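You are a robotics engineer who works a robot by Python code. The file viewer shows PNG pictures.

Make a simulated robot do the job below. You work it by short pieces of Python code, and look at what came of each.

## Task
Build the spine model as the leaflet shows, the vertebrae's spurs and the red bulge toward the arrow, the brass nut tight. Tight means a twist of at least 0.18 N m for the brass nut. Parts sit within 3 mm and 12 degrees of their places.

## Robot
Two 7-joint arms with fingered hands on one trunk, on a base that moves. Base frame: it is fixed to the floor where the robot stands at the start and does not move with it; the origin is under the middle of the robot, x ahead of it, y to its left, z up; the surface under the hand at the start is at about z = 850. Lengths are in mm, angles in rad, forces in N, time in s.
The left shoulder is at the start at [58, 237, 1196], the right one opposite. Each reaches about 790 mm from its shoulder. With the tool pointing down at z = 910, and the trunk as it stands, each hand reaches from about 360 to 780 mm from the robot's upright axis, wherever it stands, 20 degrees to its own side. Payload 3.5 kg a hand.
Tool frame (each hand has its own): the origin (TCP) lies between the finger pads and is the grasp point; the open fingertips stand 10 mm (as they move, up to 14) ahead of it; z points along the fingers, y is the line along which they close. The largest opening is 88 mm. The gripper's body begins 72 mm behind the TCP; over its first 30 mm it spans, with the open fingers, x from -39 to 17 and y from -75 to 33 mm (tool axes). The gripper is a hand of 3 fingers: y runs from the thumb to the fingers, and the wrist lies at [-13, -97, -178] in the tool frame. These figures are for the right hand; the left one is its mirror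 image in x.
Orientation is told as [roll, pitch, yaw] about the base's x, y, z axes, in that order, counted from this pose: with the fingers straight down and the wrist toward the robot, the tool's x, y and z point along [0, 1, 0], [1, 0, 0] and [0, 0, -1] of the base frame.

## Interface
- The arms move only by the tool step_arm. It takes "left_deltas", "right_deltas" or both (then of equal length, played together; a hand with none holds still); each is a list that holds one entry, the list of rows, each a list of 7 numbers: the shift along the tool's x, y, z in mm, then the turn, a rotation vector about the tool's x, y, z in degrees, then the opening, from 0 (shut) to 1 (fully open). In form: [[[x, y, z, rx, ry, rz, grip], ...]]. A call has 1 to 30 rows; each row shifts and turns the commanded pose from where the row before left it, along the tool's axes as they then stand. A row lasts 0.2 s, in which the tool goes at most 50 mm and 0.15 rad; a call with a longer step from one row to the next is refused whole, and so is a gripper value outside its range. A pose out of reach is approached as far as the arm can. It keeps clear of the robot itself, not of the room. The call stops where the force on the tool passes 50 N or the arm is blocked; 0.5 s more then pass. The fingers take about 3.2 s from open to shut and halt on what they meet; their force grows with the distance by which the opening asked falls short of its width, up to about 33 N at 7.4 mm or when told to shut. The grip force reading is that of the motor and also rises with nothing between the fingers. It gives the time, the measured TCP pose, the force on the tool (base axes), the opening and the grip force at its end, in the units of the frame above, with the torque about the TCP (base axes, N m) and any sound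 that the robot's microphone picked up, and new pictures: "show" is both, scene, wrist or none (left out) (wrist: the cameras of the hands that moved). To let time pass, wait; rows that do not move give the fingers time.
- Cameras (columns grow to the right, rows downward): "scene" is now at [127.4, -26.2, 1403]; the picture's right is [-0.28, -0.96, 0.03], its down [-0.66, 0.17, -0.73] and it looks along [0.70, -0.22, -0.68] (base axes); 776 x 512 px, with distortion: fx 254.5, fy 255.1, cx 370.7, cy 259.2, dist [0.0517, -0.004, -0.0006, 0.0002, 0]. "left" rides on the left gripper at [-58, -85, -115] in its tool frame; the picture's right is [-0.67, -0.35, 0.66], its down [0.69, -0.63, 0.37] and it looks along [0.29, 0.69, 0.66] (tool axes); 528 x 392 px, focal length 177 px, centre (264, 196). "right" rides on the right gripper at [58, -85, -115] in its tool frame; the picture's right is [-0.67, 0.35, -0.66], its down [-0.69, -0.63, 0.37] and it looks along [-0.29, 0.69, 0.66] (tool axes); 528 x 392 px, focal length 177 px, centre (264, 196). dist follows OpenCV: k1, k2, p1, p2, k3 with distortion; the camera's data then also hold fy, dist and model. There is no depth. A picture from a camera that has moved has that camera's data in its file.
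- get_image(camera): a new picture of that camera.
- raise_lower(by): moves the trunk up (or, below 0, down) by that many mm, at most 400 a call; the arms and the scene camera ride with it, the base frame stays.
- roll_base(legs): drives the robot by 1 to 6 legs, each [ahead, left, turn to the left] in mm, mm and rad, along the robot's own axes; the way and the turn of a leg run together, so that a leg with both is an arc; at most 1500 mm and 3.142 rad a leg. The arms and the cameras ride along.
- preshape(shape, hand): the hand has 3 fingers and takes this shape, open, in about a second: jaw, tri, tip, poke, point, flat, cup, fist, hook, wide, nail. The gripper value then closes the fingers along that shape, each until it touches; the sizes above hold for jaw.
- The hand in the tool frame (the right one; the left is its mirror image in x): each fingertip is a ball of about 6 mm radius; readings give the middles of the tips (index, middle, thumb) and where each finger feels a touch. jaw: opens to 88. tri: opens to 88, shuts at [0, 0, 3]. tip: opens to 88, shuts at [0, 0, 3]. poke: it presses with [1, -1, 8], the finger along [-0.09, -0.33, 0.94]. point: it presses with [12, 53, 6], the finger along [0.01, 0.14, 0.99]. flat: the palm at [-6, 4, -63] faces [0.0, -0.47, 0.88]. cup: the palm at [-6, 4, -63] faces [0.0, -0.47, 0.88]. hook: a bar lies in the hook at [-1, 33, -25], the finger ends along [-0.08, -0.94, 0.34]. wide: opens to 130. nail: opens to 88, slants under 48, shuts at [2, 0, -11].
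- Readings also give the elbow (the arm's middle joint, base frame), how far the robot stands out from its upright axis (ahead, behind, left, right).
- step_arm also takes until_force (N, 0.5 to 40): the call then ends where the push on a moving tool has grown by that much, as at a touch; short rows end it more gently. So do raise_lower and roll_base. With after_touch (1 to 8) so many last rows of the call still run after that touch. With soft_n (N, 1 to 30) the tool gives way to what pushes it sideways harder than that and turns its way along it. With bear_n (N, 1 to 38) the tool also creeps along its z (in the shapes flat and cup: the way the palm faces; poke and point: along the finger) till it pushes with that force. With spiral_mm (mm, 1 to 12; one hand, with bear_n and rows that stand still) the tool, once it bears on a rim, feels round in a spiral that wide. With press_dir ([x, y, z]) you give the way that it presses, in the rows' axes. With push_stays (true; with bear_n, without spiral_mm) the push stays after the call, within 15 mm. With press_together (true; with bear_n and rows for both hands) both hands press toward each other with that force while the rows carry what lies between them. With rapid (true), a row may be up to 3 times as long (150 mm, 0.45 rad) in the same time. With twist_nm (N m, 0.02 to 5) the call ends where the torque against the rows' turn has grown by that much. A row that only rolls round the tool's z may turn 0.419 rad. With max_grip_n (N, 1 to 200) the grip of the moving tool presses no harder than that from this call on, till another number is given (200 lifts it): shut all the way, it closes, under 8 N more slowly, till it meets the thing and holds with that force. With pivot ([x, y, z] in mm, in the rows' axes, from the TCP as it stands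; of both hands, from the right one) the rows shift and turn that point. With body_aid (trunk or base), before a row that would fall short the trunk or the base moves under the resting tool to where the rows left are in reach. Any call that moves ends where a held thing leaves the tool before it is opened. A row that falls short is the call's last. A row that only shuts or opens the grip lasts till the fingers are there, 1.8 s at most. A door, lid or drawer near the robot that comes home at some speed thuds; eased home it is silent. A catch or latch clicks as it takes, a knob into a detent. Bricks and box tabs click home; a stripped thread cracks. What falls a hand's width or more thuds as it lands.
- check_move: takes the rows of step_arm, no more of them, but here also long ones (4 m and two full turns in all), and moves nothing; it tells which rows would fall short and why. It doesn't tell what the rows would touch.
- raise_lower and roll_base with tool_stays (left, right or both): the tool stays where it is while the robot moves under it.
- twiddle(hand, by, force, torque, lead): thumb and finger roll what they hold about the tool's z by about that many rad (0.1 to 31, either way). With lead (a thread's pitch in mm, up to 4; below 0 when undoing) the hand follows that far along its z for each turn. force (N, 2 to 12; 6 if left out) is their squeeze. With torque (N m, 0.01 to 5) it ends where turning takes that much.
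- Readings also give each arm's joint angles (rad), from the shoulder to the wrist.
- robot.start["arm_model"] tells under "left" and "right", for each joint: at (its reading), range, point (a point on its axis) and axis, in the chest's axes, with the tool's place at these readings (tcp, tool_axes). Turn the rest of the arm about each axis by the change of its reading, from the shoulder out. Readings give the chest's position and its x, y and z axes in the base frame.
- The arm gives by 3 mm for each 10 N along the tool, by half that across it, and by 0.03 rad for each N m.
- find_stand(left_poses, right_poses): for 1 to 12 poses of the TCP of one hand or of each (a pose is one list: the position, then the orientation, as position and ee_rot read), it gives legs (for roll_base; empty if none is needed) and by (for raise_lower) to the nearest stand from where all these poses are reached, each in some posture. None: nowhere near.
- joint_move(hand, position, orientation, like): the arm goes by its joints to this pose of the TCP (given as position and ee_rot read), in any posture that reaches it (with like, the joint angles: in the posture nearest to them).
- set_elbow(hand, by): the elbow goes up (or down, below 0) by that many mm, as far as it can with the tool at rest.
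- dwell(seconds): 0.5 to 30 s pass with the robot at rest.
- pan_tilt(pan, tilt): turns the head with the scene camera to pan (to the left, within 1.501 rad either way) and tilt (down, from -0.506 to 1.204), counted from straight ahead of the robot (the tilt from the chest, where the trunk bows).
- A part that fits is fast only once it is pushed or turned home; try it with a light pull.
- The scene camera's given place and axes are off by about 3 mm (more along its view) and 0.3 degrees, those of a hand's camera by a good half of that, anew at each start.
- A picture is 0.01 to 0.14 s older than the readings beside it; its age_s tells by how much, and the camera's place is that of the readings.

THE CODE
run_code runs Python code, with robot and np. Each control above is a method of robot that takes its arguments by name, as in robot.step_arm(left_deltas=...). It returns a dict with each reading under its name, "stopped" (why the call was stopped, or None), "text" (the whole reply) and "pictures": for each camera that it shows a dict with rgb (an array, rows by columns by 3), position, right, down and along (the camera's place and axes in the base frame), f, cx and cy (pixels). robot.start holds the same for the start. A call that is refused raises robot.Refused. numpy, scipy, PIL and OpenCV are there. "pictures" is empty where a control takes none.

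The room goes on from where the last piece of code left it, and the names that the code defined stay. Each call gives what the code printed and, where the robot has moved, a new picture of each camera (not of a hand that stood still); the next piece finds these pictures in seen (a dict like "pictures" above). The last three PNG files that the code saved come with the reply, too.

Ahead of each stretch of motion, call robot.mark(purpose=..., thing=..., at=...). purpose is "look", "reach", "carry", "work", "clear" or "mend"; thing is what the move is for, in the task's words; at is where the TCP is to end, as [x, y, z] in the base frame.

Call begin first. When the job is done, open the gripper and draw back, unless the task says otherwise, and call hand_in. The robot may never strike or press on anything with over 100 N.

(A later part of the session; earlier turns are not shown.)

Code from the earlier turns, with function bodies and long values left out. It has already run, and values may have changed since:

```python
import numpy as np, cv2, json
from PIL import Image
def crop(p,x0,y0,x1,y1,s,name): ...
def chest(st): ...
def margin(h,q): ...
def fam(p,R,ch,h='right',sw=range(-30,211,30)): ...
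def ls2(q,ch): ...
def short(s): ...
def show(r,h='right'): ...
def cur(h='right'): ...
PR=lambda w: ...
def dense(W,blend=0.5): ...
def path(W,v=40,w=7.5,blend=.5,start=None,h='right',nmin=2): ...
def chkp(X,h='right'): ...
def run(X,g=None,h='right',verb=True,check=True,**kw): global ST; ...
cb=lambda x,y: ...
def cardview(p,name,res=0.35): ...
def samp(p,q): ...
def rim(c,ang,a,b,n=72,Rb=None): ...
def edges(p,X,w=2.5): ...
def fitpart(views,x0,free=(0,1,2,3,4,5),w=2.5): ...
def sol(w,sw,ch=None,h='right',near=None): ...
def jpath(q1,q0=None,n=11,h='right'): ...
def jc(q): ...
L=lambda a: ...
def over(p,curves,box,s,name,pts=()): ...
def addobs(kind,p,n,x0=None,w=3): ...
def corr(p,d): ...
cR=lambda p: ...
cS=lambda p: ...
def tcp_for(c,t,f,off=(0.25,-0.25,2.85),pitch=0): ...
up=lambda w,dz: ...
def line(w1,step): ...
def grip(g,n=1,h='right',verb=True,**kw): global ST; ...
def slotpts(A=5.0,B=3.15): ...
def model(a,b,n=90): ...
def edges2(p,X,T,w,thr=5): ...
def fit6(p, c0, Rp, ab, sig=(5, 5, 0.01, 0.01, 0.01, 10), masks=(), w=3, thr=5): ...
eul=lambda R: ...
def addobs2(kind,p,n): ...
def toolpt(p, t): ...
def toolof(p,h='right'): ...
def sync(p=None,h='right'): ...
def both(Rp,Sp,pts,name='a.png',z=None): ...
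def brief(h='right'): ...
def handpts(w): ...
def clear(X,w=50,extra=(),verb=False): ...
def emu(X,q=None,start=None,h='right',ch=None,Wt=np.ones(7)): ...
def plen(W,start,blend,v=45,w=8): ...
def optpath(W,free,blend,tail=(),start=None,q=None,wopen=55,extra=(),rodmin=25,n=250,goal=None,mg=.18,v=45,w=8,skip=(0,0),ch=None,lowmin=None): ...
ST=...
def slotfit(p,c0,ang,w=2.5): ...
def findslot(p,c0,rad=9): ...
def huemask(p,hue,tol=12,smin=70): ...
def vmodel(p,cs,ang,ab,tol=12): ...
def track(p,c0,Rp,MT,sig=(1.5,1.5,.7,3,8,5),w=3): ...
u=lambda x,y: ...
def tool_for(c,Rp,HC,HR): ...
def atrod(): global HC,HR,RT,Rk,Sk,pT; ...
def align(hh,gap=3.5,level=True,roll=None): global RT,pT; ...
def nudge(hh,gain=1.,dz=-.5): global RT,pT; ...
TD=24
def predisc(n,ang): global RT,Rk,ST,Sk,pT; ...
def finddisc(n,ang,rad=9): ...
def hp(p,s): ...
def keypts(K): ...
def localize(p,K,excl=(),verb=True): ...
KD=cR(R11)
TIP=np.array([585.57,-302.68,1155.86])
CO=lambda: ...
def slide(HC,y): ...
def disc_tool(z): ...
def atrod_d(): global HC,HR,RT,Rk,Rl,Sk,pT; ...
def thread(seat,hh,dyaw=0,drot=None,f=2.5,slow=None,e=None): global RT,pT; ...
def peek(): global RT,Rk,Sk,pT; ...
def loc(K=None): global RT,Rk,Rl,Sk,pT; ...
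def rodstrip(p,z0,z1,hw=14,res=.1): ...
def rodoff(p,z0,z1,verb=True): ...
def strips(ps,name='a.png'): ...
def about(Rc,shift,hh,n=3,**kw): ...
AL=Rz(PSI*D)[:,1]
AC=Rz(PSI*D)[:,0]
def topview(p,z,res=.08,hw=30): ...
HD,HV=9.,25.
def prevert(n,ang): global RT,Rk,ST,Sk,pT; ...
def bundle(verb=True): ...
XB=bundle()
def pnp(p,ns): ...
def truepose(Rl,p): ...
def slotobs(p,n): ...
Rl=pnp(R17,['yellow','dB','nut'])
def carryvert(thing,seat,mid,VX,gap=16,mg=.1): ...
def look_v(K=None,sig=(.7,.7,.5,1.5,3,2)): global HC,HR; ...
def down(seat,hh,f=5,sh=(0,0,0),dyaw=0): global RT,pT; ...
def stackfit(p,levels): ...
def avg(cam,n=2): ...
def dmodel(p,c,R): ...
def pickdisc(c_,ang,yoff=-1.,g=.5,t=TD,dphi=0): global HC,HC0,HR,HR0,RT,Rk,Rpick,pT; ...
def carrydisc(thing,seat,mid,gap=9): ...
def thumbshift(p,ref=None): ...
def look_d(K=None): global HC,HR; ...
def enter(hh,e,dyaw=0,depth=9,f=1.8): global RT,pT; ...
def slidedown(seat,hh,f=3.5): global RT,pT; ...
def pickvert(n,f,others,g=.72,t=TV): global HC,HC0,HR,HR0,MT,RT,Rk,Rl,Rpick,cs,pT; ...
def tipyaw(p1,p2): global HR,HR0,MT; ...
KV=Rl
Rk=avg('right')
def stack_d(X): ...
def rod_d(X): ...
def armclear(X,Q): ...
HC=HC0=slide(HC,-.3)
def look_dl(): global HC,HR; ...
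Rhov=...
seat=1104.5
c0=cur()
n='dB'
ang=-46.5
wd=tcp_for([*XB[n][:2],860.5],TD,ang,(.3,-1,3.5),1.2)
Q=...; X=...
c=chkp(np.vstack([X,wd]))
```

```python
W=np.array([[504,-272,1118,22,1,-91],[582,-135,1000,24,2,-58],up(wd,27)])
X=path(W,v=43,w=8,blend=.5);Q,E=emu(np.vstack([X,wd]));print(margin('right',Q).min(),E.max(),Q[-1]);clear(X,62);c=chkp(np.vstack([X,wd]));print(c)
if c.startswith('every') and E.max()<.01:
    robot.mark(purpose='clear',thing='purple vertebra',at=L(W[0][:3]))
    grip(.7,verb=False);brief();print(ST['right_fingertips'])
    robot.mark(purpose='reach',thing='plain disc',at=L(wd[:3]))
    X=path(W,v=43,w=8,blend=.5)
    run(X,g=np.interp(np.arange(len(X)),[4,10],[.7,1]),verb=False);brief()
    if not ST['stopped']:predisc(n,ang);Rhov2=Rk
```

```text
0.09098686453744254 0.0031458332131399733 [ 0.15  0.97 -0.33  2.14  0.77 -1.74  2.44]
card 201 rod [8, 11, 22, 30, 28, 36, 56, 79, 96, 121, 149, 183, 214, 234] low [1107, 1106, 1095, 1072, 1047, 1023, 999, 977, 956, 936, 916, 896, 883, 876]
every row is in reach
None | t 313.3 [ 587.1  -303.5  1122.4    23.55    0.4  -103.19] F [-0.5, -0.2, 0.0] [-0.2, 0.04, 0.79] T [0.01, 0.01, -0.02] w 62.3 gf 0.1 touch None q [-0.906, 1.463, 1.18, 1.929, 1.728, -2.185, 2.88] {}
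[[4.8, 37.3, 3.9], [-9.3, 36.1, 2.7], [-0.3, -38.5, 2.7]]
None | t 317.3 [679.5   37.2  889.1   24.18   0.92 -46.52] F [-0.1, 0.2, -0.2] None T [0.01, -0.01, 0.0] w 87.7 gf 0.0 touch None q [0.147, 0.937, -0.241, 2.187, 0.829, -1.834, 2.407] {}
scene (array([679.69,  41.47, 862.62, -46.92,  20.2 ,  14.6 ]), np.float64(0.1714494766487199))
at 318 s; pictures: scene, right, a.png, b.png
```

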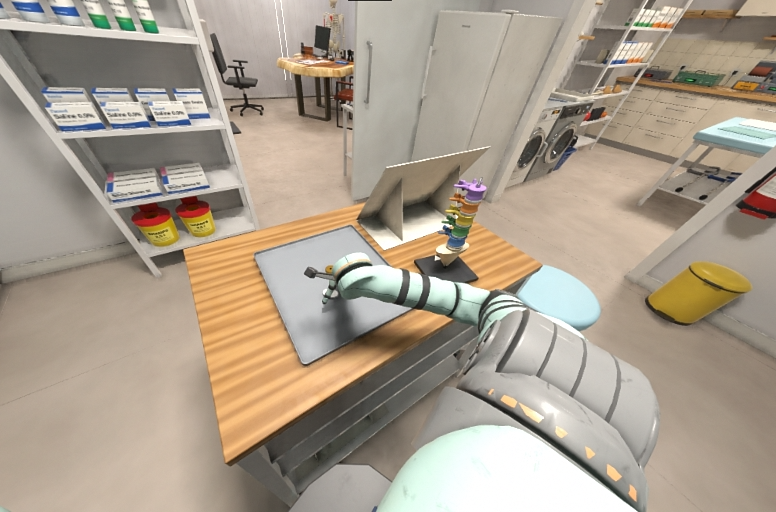

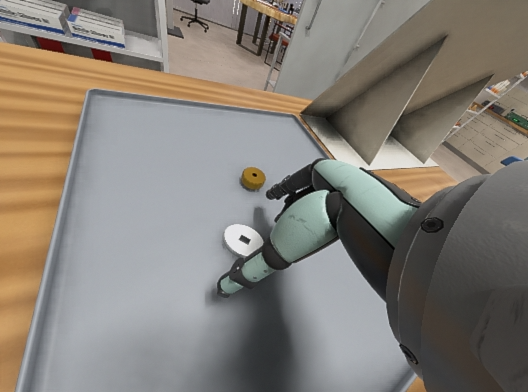

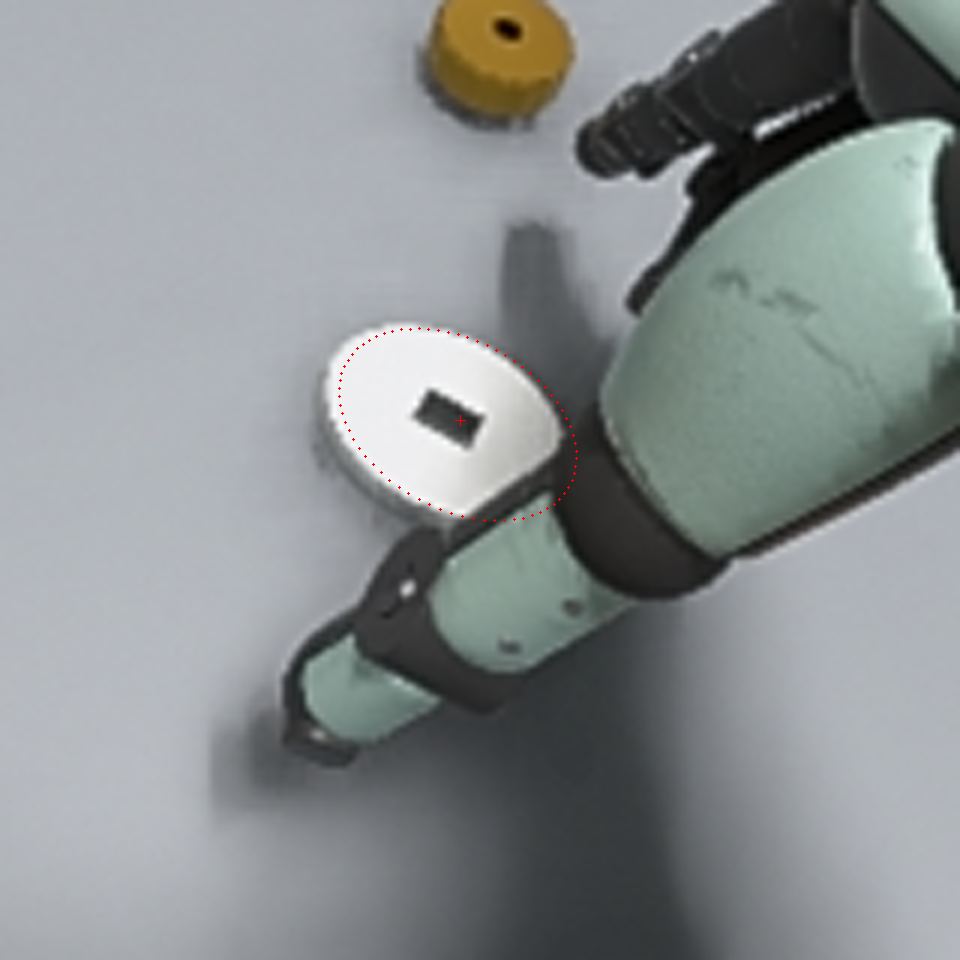

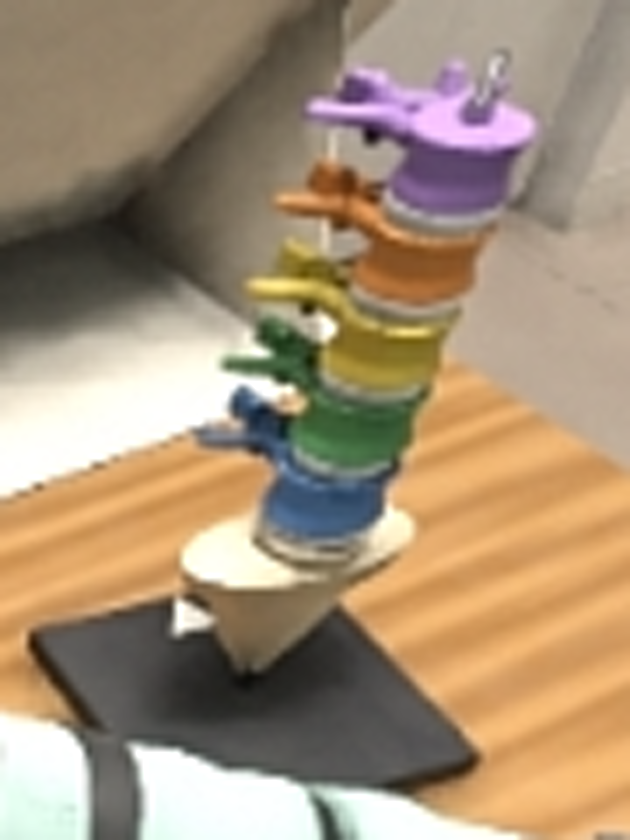

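```python
c_,ang=finddisc(n,ang)
if abs(ang+46.5)<5 and np.linalg.norm(c_-XB[n])<4:
    pickdisc(c_,ang)
    HC=HC0=slide(HC,-.4);seat=1130.
    c0=cur();wr=disc_tool(TIP[2]+HD+9);pre=[up(c0,z) for z in(3,9)];tail=[up(wr,-z) for z in(20,wr[2]-seat-8)]
    W2,X2,Q2=optpath([c0+[-10,-45,65,0,0,10],[590,-190,1130,24,0,-18],wr+[2,12,42,0,0,0],wr],{0:[8,10,8,1,1,3],1:[15,20,20,1,1,4]},.5,start=pre[-1],tail=tail,extra=[[0,0,5,20]],rodmin=22,skip=(0,4),n=120,lowmin=900,v=36,mg=.15,goal=lambda Q,k:100*max(0,1.5-Q[k-1,4]))
    print(Q2);armclear(X2,Q2);X2=np.vstack([pre,X2]);clear(X2,30);c=chkp(np.vstack([X2,tail]));print(c)
```

```text
[680.99  43.04 862.62] -47.15055654973785 [681.18  43.14 862.62] [  0.    -0.   -46.78] (0.1, 87)
stopped in row 12 (right hand): the force on the tool changed by as much as was asked; the commanded pose now lies on the row's line, as far along as the tool got | t 321.2 [681.9   40.2  864.8   23.61   1.2  -46.47] F [1.2, -0.2, 1.0] None T [-0.06, -0.04, 0.01] w 43.6 gf 0.1 touch [[-4.9, 30.3, 9.0], None, None] q [0.143, 0.908, -0.284, 2.136, 0.759, -1.778, 2.388] {}
disc in tool [-1.34 -1.19  3.7 ] [[-0.5, 28.5, 2.7], [-8.0, -3.6, -39.6], [-0.6, -29.3, 2.4]]
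None | t 323.5 [681.6   40.4  864.3   23.66   1.2  -46.52] F [-0.1, -0.6, 0.6] [0.16, 0.01, 0.67] T [-0.01, -0.03, 0.03] w 28.9 gf 3.3 touch [[-0.9, 17.1, 5.4], None, [0.7, -14.9, 1.7]] q [0.141, 0.906, -0.286, 2.136, 0.757, -1.777, 2.386] {}
[[-0.3, 19.6, 3.1], [-7.1, -4.1, -45.7], [0.1, -21.0, 2.6]]
[680.59  42.58 862.94] -48.2951458109068 [680.83  42.7  862.94] [  0.    -0.   -45.81] (0.1, 67) HC [ 0.78 -0.21  2.53]
cost 13.9 rows 17 minmargin 0.35 err 0.004
[[ 701.  -16.  965.   21.    5.  -47.]
 [ 621. -216. 1147.   25.   -1.  -20.]
 [ 588. -292. 1218.   24.    1.  -13.]
 [ 586. -304. 1176.   24.    1.  -13.]]
[[ 0.14  0.93 -0.25  2.14  0.81 -1.79  2.38]
 [ 0.15  0.97 -0.19  2.15  0.91 -1.82  2.36]
 [ 0.15  1.04 -0.11  2.15  1.05 -1.84  2.33]
 [ 0.11  1.13  0.01  2.16  1.16 -1.8   2.26]
 [ 0.02  1.19  0.15  2.16  1.25 -1.74  2.15]
 [-0.09  1.23  0.32  2.16  1.34 -1.69  2.01]
 [-0.18  1.22  0.49  2.14  1.43 -1.66  1.85]
 [-0.25  1.2   0.65  2.11  1.53 -1.66  1.69]
 [-0.29  1.18  0.79  2.06  1.64 -1.67  1.53]
 [-0.31  1.17  0.91  1.99  1.76 -1.71  1.39]
 [-0.33  1.18  1.02  1.91  1.87 -1.76  1.27]
 [-0.34  1.21  1.1   1.8   1.99 -1.82  1.16]
 [-0.35  1.25  1.18  1.68  2.1  -1.9   1.07]
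 [-0.37  1.32  1.25  1.54  2.2  -1.99  1.  ]
 [-0.39  1.38  1.3   1.37  2.29 -2.09  0.92]
 [-0.37  1.34  1.28  1.35  2.27 -2.09  0.86]
 [-0.35  1.32  1.27  1.36  2.25 -2.08  0.84]
 [-0.34  1.27  1.24  1.39  2.22 -2.05  0.81]
 [-0.32  1.23  1.22  1.42  2.18 -2.03  0.79]]
forearm axis to rod [233, 228, 219, 208, 200, 192, 185, 177, 167, 159, 159, 168, 183, 202, 219, 211, 205] to card [351, 334, 310, 293, 282, 278, 279, 286, 299, 315, 333, 352, 371, 390, 406, 397, 391] elbow end [ 281.61 -246.09 1149.03] wrist [ 475.18 -365.2  1334.88]
card 111 rod [243, 243, 238, 229, 217, 196, 171, 145, 118, 92, 70, 53, 42, 31, 25, 27, 30, 17, 11] low [852, 856, 863, 876, 898, 926, 952, 977, 1001, 1025, 1047, 1070, 1093, 1115, 1138, 1160, 1180, 1173, 1162]
every row is in reach
at 324 s; pictures: scene, right, a.png
```

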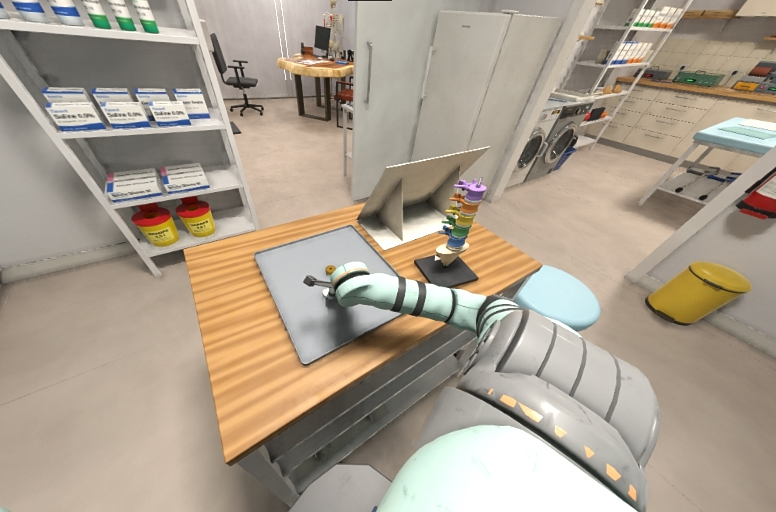

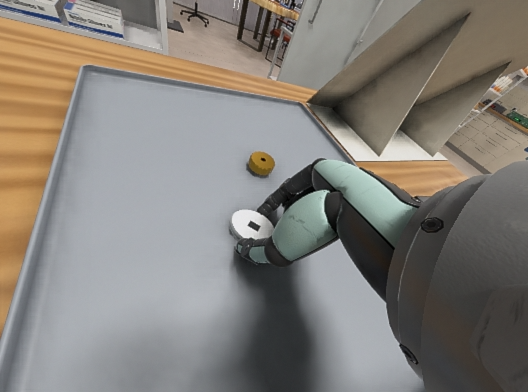

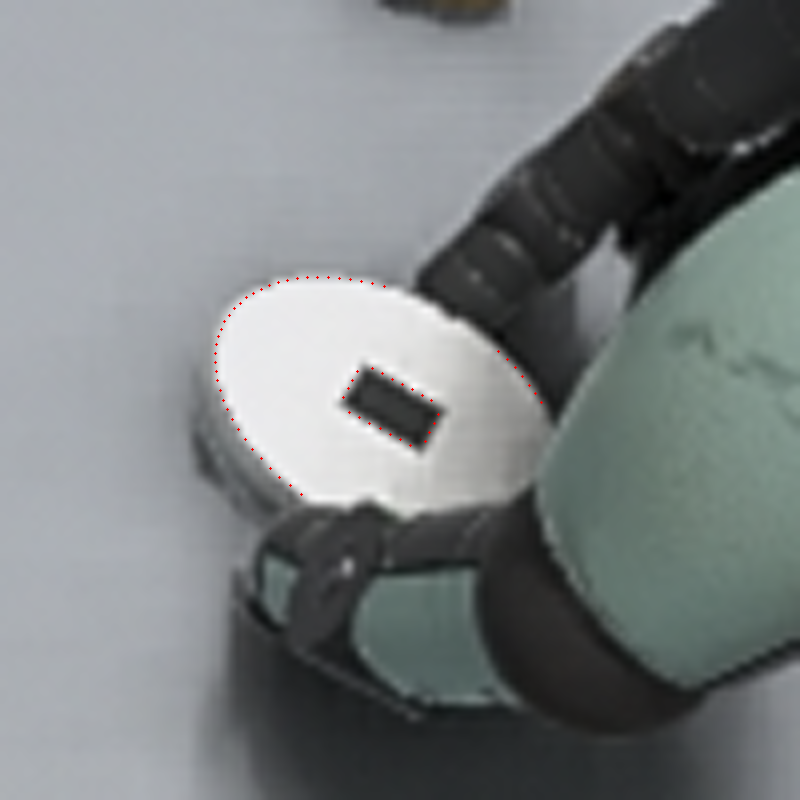

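```python
W2=np.array([c0+[5,-42,85,-1,1,4],[612,-195,1150,24,0,-20],wr+[2,12,42,0,0,0],wr])
X2=path(W2,v=36,w=8,blend=.5,start=pre[-1]);Q2,E=emu(np.vstack([X2,tail]),start=pre[-1]);print(margin('right',Q2).min(),E.max(),Q2[-1]);X2=np.vstack([pre,X2]);clear(X2,30,[[0,0,5,20]])
if margin('right',Q2).min()>.15 and Q2[-1,4]>1.5:
    robot.mark(purpose='carry',thing='plain disc',at=[585,-304,seat+11])
    if run(X2,verb=False):
        brief()
        if not ST['stopped']:look_d()
```

```text
0.2788767059076096 0.005181271902592332 [-0.39  1.24  1.22  1.41  2.2  -1.96  0.75]
card 128 rod [243, 243, 238, 229, 216, 195, 171, 147, 122, 99, 78, 61, 50, 41, 36, 31, 17, -4, -15] low [841, 845, 853, 866, 889, 918, 944, 970, 994, 1019, 1043, 1066, 1090, 1113, 1135, 1156, 1172, 1162, 1151]
None | t 327.8 [ 583.1  -304.7  1173.6    23.89    1.32  -13.41] F [0.3, 0.5, -0.5] None T [0.0, 0.0, -0.03] w 28.5 gf 3.2 touch [[1.4, 15.6, 3.1], None, [1.3, -15.6, 2.0]] q [-0.38, 1.33, 1.29, 1.367, 2.271, -2.079, 0.853] {}
loc [ 0.41 -0.04 -0.48  0.12 -0.1  -0.04] sd [0.19 0.19 0.13] shift at TCP [-0.01  0.01  0.58] n 49657
thumb [-0.66 -0.05] 0.83 slot yaw -14.4 tray-based [  0.49   0.08 -12.64]
top [-2.31 -0.64 16.22] bottom across/along [-2.22 -0.48  7.22] [  1.03  -0.57 -11.88] (0.13, 58) HC [ 1.05 -1.25  1.59] [[-0.5, 19.1, 3.2], [-6.6, -2.0, -47.7], [0.5, -20.4, 1.9]]
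at 328 s; pictures: scene, right, a.png
```

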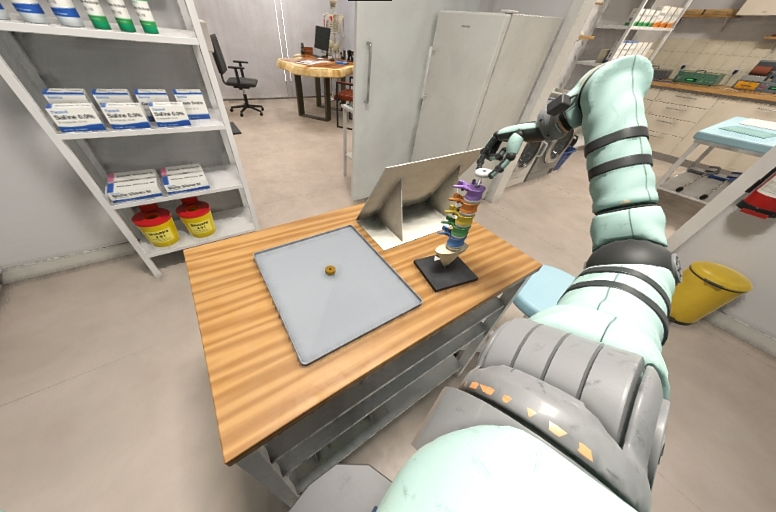

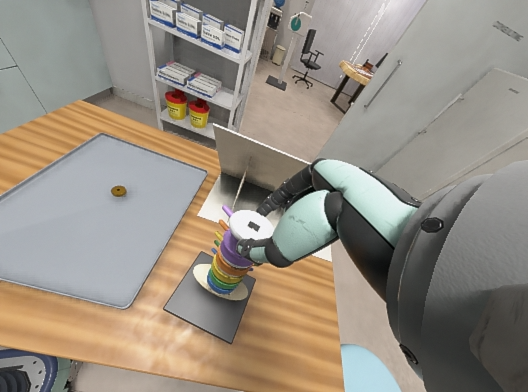

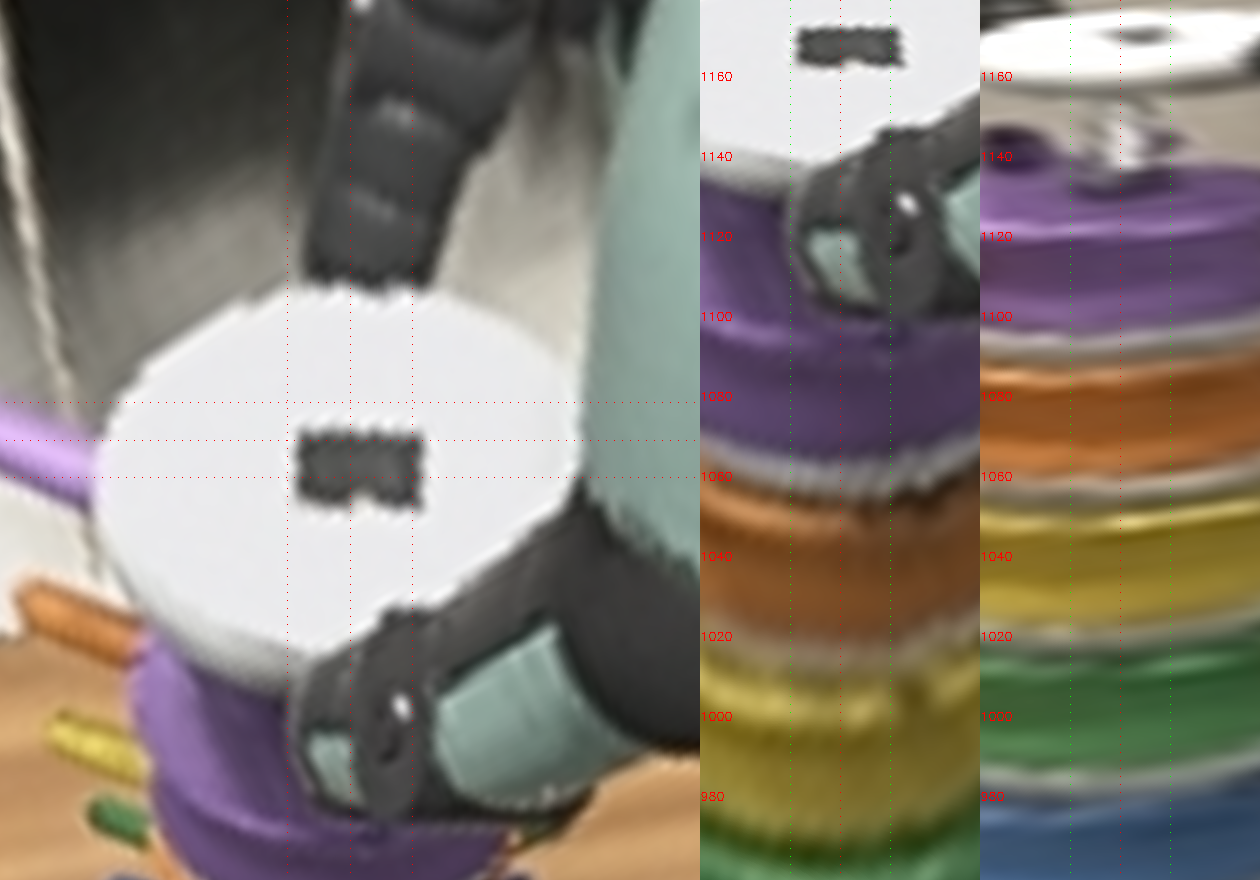

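```python
if enter(HD,-2.15*AC-.55*AL,dyaw=0):slidedown(seat,HD);peek()
else:look_d()
```

```text
stopped in row 10 (right hand): the force on the tool changed by as much as was asked; the commanded pose now lies on the row's line, as far along as the tool got | t 330.3 [ 584.4  -303.8  1164.6    23.95    1.38  -13.35] F [-0.4, -1.1, -1.2] None T [0.0, -0.02, 0.0] w 30.1 gf 3.0 touch [[0.5, 16.1, 2.5], None, [0.3, -15.0, 2.3]] q [-0.372, 1.309, 1.272, 1.384, 2.25, -2.059, 0.841] {}
loc [0.29 0.47 0.22 0.08 0.04 0.03] sd [0.18 0.17 0.12] shift at TCP [ 0.05 -0.49 -0.22] n 48904
thumb [-0.8 -0.3] 0.81 slot yaw -12.2 tray-based [  0.42   0.15 -12.69]
top [-0.89  0.55  8.13] bottom across/along [-1.02  0.67 -0.87] [  0.79   0.8  -10.76] (0.19, 57) HC [ 1.61 -1.5   0.2 ] [[-0.1, 19.3, 3.2], [-7.4, -2.0, -45.8], [-0.7, -18.8, 2.5]]
at 330 s; pictures: scene, right, a.png
```

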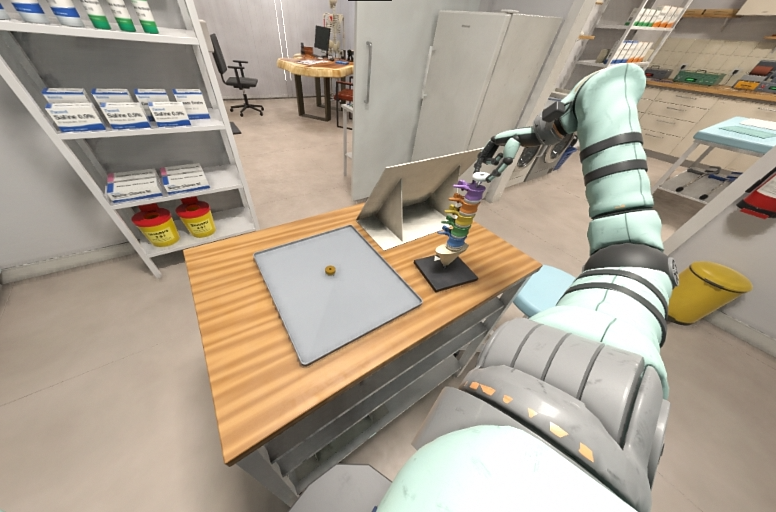

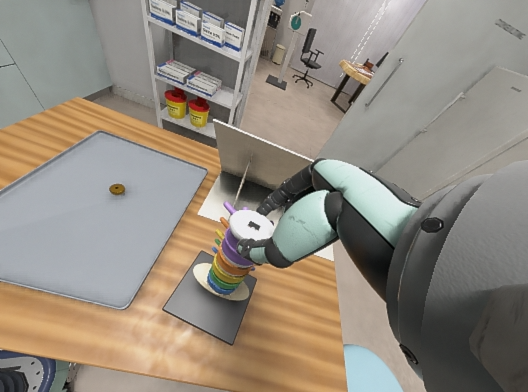

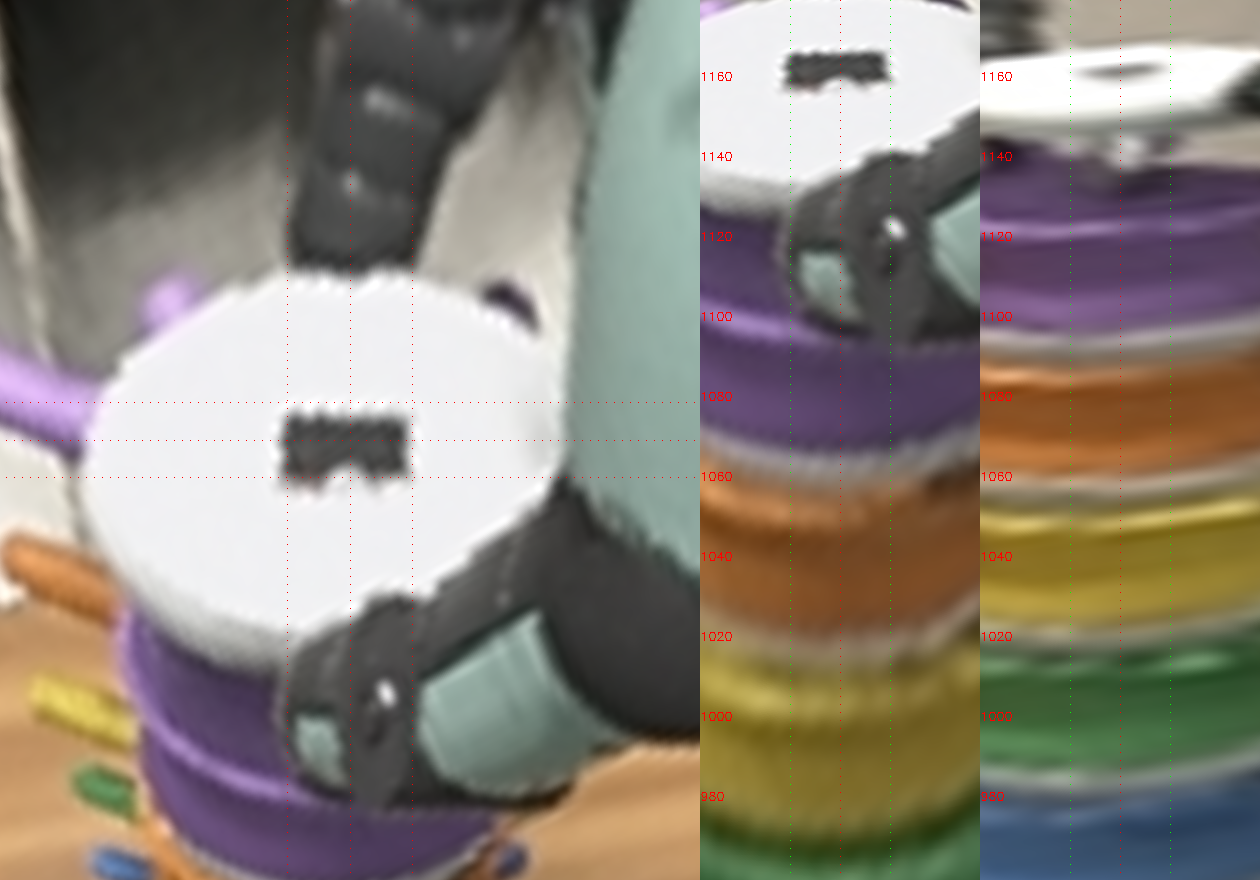

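```python
c0=cur();sh=np.r_[.8*AC-.5*AL,0,0,-.5]
X=[up(c0+sh*.6,1.),up(c0+sh,.8)]+[up(c0+sh,-z) for z in(0,1,2,3,4,5,6.5,8)]
run(np.array(X),until_force=2.4,verb=False,check=False);brief();pT,RT=PR(cur())
if not ST['stopped']:slidedown(seat,HD);peek()
else:look_d()
```

```text
None | t 332.6 [ 585.5  -305.4  1157.4    23.89    1.49  -13.92] F [0.3, 0.1, -0.3] None T [0.01, 0.01, 0.0] w 28.8 gf 3.3 touch [[0.6, 14.8, 3.4], None, [0.7, -16.5, 2.3]] q [-0.367, 1.293, 1.258, 1.393, 2.229, -2.042, 0.834] {}
stopped in row 10 (right hand): the force on the tool changed by as much as was asked; the commanded pose now lies on the row's line, as far along as the tool got | t 335.0 [ 584.7  -304.6  1142.1    23.89    1.49  -13.92] F [-0.2, -0.6, 3.2] None T [-0.02, -0.05, 0.01] w 25.0 gf 4.7 touch [[-0.2, 15.5, 4.1], None, [0.8, -14.7, 3.4]] q [-0.354, 1.258, 1.237, 1.412, 2.201, -2.019, 0.81] {}
rows 13 bottom [  -2.05    0.07 1133.61] seat 1130.0
at 335 s; pictures: scene, right, a.png
```

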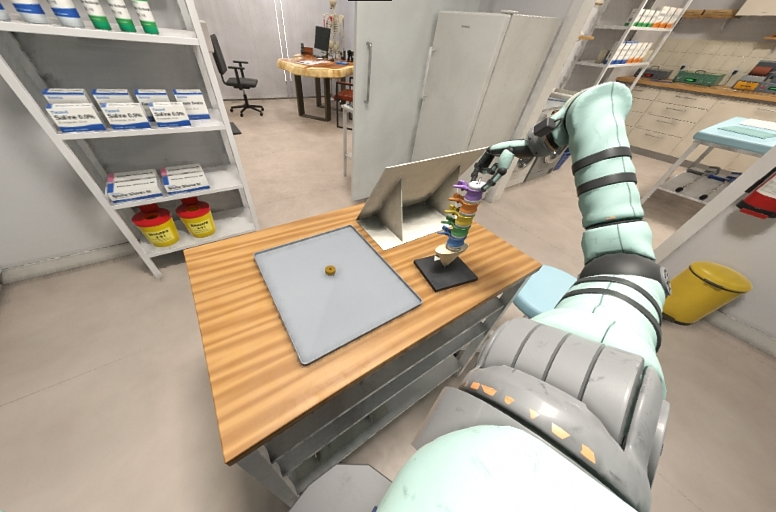

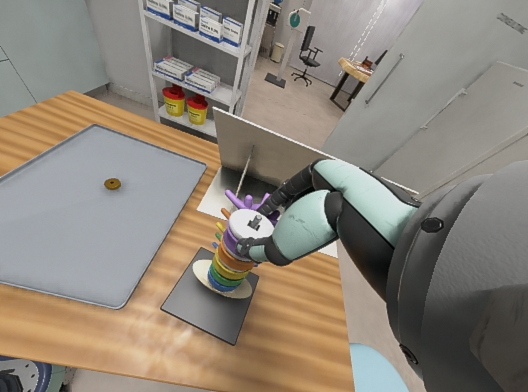

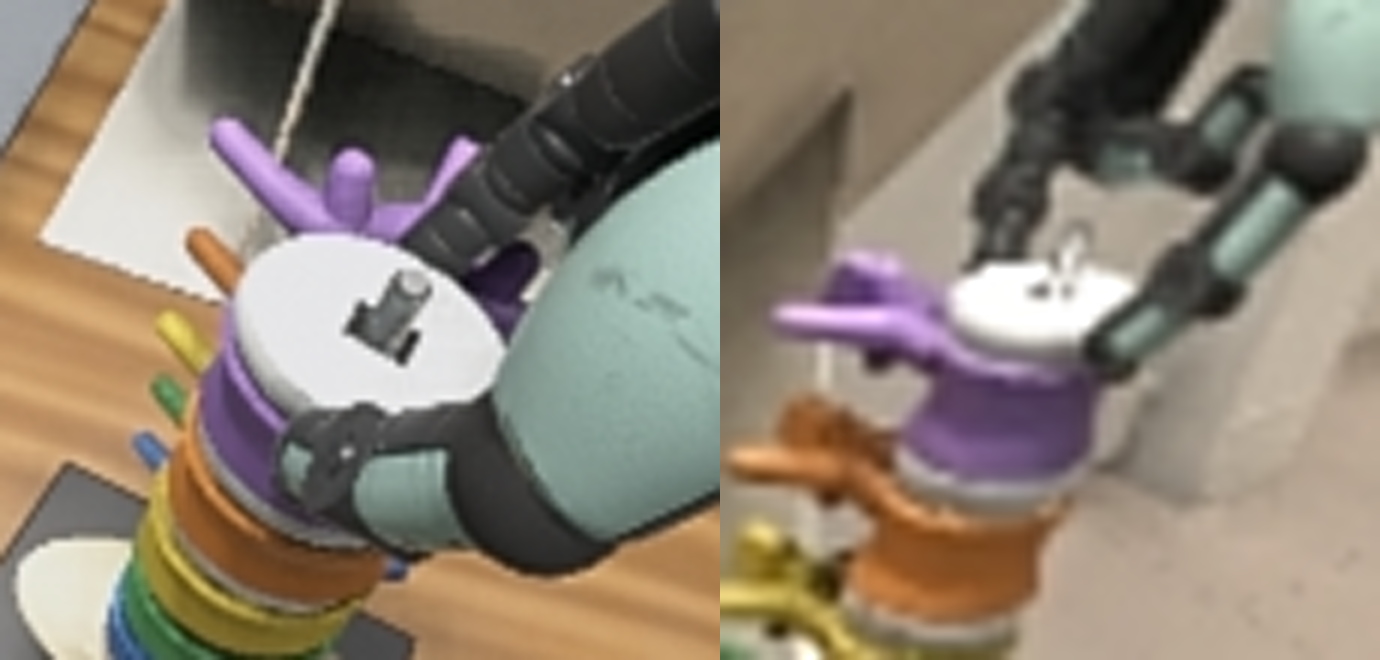

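```python
Rtop=Rk;loc(KD);RtopL=Rl
im1=over(Rl,[],(235,200,275,240),20,None,[TIP,np.r_[TIP[:2],1140]]);im2=over(Rhov,[],(330,315,380,365),16,None)
Image.fromarray(np.hstack([im1,im2])).save('a.png')
ch=chest(ST)
for f_ in(60,30,0,-30,-60,-90,-120):
    print('yaw',f_);fam(*PR([*TIP[:2],1160,0,0,f_]),ch,sw=(30,60,90))
for f_ in(0,-30,-60):
    print('nut yaw',f_);fam(*PR([755,2,866,0,0,f_]),ch,sw=(30,60,90))
```

```text
loc [-0.21  0.15  1.8   0.18 -0.03 -0.01] sd [0.17 0.15 0.11] shift at TCP [ 1.42  0.06 -1.29] n 46957
yaw 60
   60  2.96  2.21 -2.31  0.91  2.85 -2.50 -0.36 m 0.01  | -0.38  1.67  0.86  0.88 -1.94  2.37  0.93 m 0.49  | 
   90  2.12  2.10 -1.95  0.95  3.07 -2.16 -0.70 m-0.21  |  1.80  2.08 -1.76  0.95 -1.42  2.10  0.93 m 0.48  | 
yaw 30
   30 -0.14  1.38  1.12  1.26  2.44 -2.38  0.20 m 0.42  | -0.14  1.38  1.12  1.26 -2.49  2.38  1.55 m 0.37  | 
   60 -0.60  1.48  1.20  1.25  2.50 -1.97 -0.08 m 0.36  | -0.60  1.48  1.20  1.25 -1.93  1.97  1.76 m 0.55  | 
   90  1.81  2.29 -1.67  1.30  2.74 -1.63 -0.43 m 0.12  |  1.62  2.28 -1.59  1.30 -1.24  1.56  1.72 m 0.28  | 
yaw 0
   30 -0.20  1.29  1.19  1.54  2.08 -2.23  0.63 m 0.64  | -0.20  1.29  1.19  1.54 -2.65  2.23  2.19 m 0.21  | 
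   60 -0.68  1.38  1.29  1.53  2.12 -1.79  0.44 m 0.47  | -0.68  1.38  1.29  1.53 -2.14  1.79  2.47 m 0.47  | 
   90  1.68  2.41 -1.57  1.58  2.34 -1.30  0.11 m 0.16  |  1.68  2.41 -1.57  1.58 -1.53  1.30  2.52 m 0.16  | 
yaw -30
   30 -0.14  1.25  1.13  1.72  1.86 -2.39  1.24 m 0.47  | -0.02  1.22  1.11  1.73  3.00  2.53  2.41 m-0.14  | 
   60 -0.63  1.37  1.26  1.71  1.85 -1.93  1.11 m 0.52  |  2.51  2.48 -1.88  1.76 -2.57  1.90  2.96 m 0.04  | 
   90  1.73  2.43 -1.55  1.77  1.93 -1.39  0.91 m 0.14  |  1.55  2.43 -1.47  1.77 -1.89  1.28 -2.99 m 0.02  | 
yaw -60
   60 -0.57  1.46  1.15  1.75  1.83 -2.28  1.85 m 0.58  | -0.61  1.47  1.17  1.75 -2.92  2.24 -2.91 m-0.06  | 
   90  1.79  2.34 -1.57  1.83  1.81 -1.78  1.69 m 0.23  |  1.79  2.34 -1.57  1.83 -2.44  1.78 -2.56 m 0.23  | 
yaw -90
   60  2.84  2.31 -2.28  1.71  2.19 -2.98  2.83 m-0.12  |  2.84  2.31 -2.28  1.71  2.51  2.98 -3.14 m-0.14  | 
   90  1.78  2.18 -1.57  1.74  2.01 -2.25  2.43 m 0.39  |  1.60  2.18 -1.44  1.74 -2.65  2.18 -2.27 m 0.21  | 
yaw -120
   90  1.87  2.02 -1.69  1.53  2.53 -2.84 -2.98 m 0.03  |  2.16  2.02 -1.95  1.52  2.96  2.96 -2.51 m-0.10  | 
nut yaw 0
   30  0.32  0.59  0.13  1.72  0.89 -1.63  0.79 m 0.80  |  0.32  0.59  0.13  1.72  3.05  1.63  2.95 m-0.19  | 
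   60  0.34  0.95 -0.22  1.72  1.01 -1.39  1.04 m 0.79  |  0.36  1.01 -0.28  1.72 -2.88  1.35 -2.82 m-0.02  | 
   90  0.57  1.29 -0.73  1.73  1.04 -1.08  1.29 m 0.78  |  0.68  1.35 -0.90  1.74 -2.64  1.01 -2.32 m 0.22  | 
nut yaw -30
   60  0.46  0.91 -0.35  1.72  0.93 -1.80  1.78 m 0.79  |  0.46  0.91 -0.35  1.72  2.95  1.80 -2.48 m-0.09  | 
   90  0.74  1.22 -0.89  1.73  1.08 -1.54  2.03 m 0.78  |  0.83  1.27 -1.04  1.74 -2.90  1.48 -1.93 m-0.04  | 
nut yaw -60
   30  0.53  0.54 -0.10  1.57  0.79 -2.33  2.20 m 0.53  |  0.53  0.54 -0.10  1.57  2.20  2.33 -2.67 m 0.33  | 
   60  0.62  0.85 -0.47  1.58  1.15 -2.26  2.49 m 0.51  |  0.62  0.85 -0.47  1.58  2.66  2.26 -2.28 m 0.20  | 
   90  0.90  1.11 -1.02  1.59  1.36 -1.97  2.65 m 0.36  |  0.99  1.14 -1.16  1.60 -2.97  1.90 -1.69 m-0.10  |
at 335 s; pictures: a.png
```

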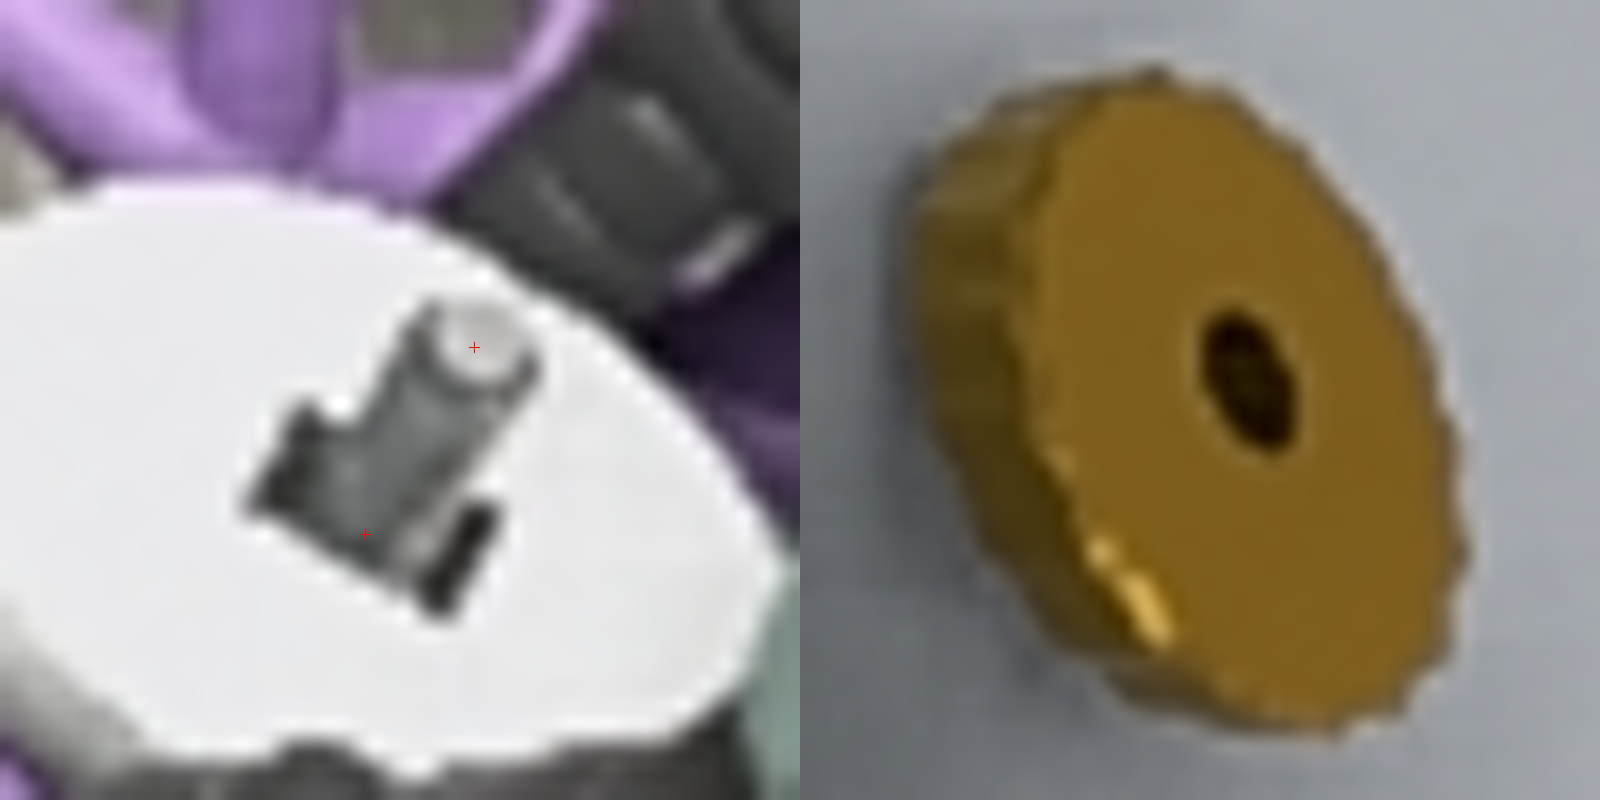

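```python
sync(Rk);c0=cur();n='nut';STOP=1140.
wn=np.array([755.3,1.6,865.8,0,0,8.])
W=np.array([c0+[2,6,58,-1,0,1],[690,-110,1165,12,0,-2],up(wn,26)]);bl=[.5,.5]
W,X,Q=optpath(W,{0:[3,4,4,.5,.5,1],1:[12,12,12,1,1,2]},bl,tail=[wn],skip=(2,0),lowmin=915,n=100,rodmin=26,wopen=45,mg=.2)
print(Q[[3,6,9,-1]]);clear(X,45);armclear(X,Q);c=chkp(np.vstack([X,wn]));print(c)
```

```text
cost 12.1 rows 14 minmargin 0.60 err 0.002
[[ 591. -295. 1203.   22.    0.  -11.]
 [ 674. -167. 1139.   12.   -1.   -6.]
 [ 755.    2.  892.    0.    0.    8.]]
[[-0.31  1.39  1.07  1.59  2.14 -1.89  0.89]
 [-0.17  1.4   0.65  1.8   1.86 -1.58  0.92]
 [ 0.11  1.33  0.13  1.87  1.52 -1.38  0.95]
 [ 0.33  1.02 -0.23  1.71  1.1  -1.28  0.87]]
card 74 rod [-7, 7, 22, 27, 49, 70, 71, 79, 89, 99, 117, 141, 164, 179] low [1133, 1151, 1170, 1157, 1136, 1110, 1081, 1049, 1016, 982, 949, 915, 892, 881]
forearm axis to rod [194, 207, 193, 176, 161, 151, 147, 147, 147, 151, 161, 173, 182, 186] to card [380, 391, 374, 348, 320, 290, 261, 237, 219, 208, 205, 212, 222, 228] elbow end [ 410.26 -169.45 1047.74] wrist [ 661.05  -24.77 1069.8 ]
every row is in reach
at 335 s; pictures: scene
```

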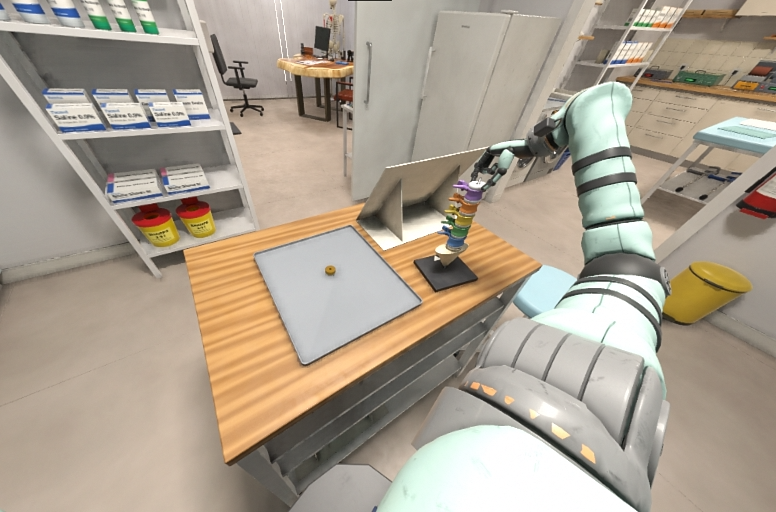

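```python
W[0]=[588,-298,1210,22,0,-11];W[1]=[674,-160,1145,12,0,-5]
robot.mark(purpose='clear',thing='plain disc',at=L(W[0][:3]))
grip(.52,verb=False);brief();print(ST['right_fingertips']);Rrel=avg('right',3)
robot.mark(purpose='reach',thing='brass nut',at=L(wn[:3]))
X=path(W,v=43,w=8,blend=bl);run(X,g=.52,verb=False);brief();print(ST['right_fingertips'])
Rnh=Rk=avg('right');Sk=avg('scene');pT,RT=sync(Rk)
over(cR(Rk),[rim(XB[n],0,14.5,14.5)],(195,190,295,290),9,'a.png',[XB[n]]);crop(Sk,430,165,500,255,10,'b.png')
```

```text
None | t 336.8 [ 586.9  -305.3  1141.7    24.01    1.49  -13.92] F [-0.6, -0.7, -0.1] [-0.13, 0.0, 0.78] T [0.03, -0.02, -0.02] w 45.9 gf 0.0 touch None q [-0.356, 1.257, 1.237, 1.415, 2.201, -2.019, 0.812] {}
[[0.2, 28.7, 4.2], [-8.1, -3.9, -40.6], [0.2, -30.0, 3.7]]
None | t 340.1 [755.2    1.2  891.2   -0.17  -0.17   7.85] F [0.0, 0.3, -0.2] None T [0.0, 0.03, -0.01] w 46.0 gf 0.1 touch None q [0.351, 1.082, -0.237, 1.761, 1.154, -1.318, 0.927] {}
[[0.2, 28.7, 4.2], [-8.1, -3.9, -40.6], [0.2, -30.0, 3.7]]
at 340 s; pictures: scene, right, a.png, b.png
```

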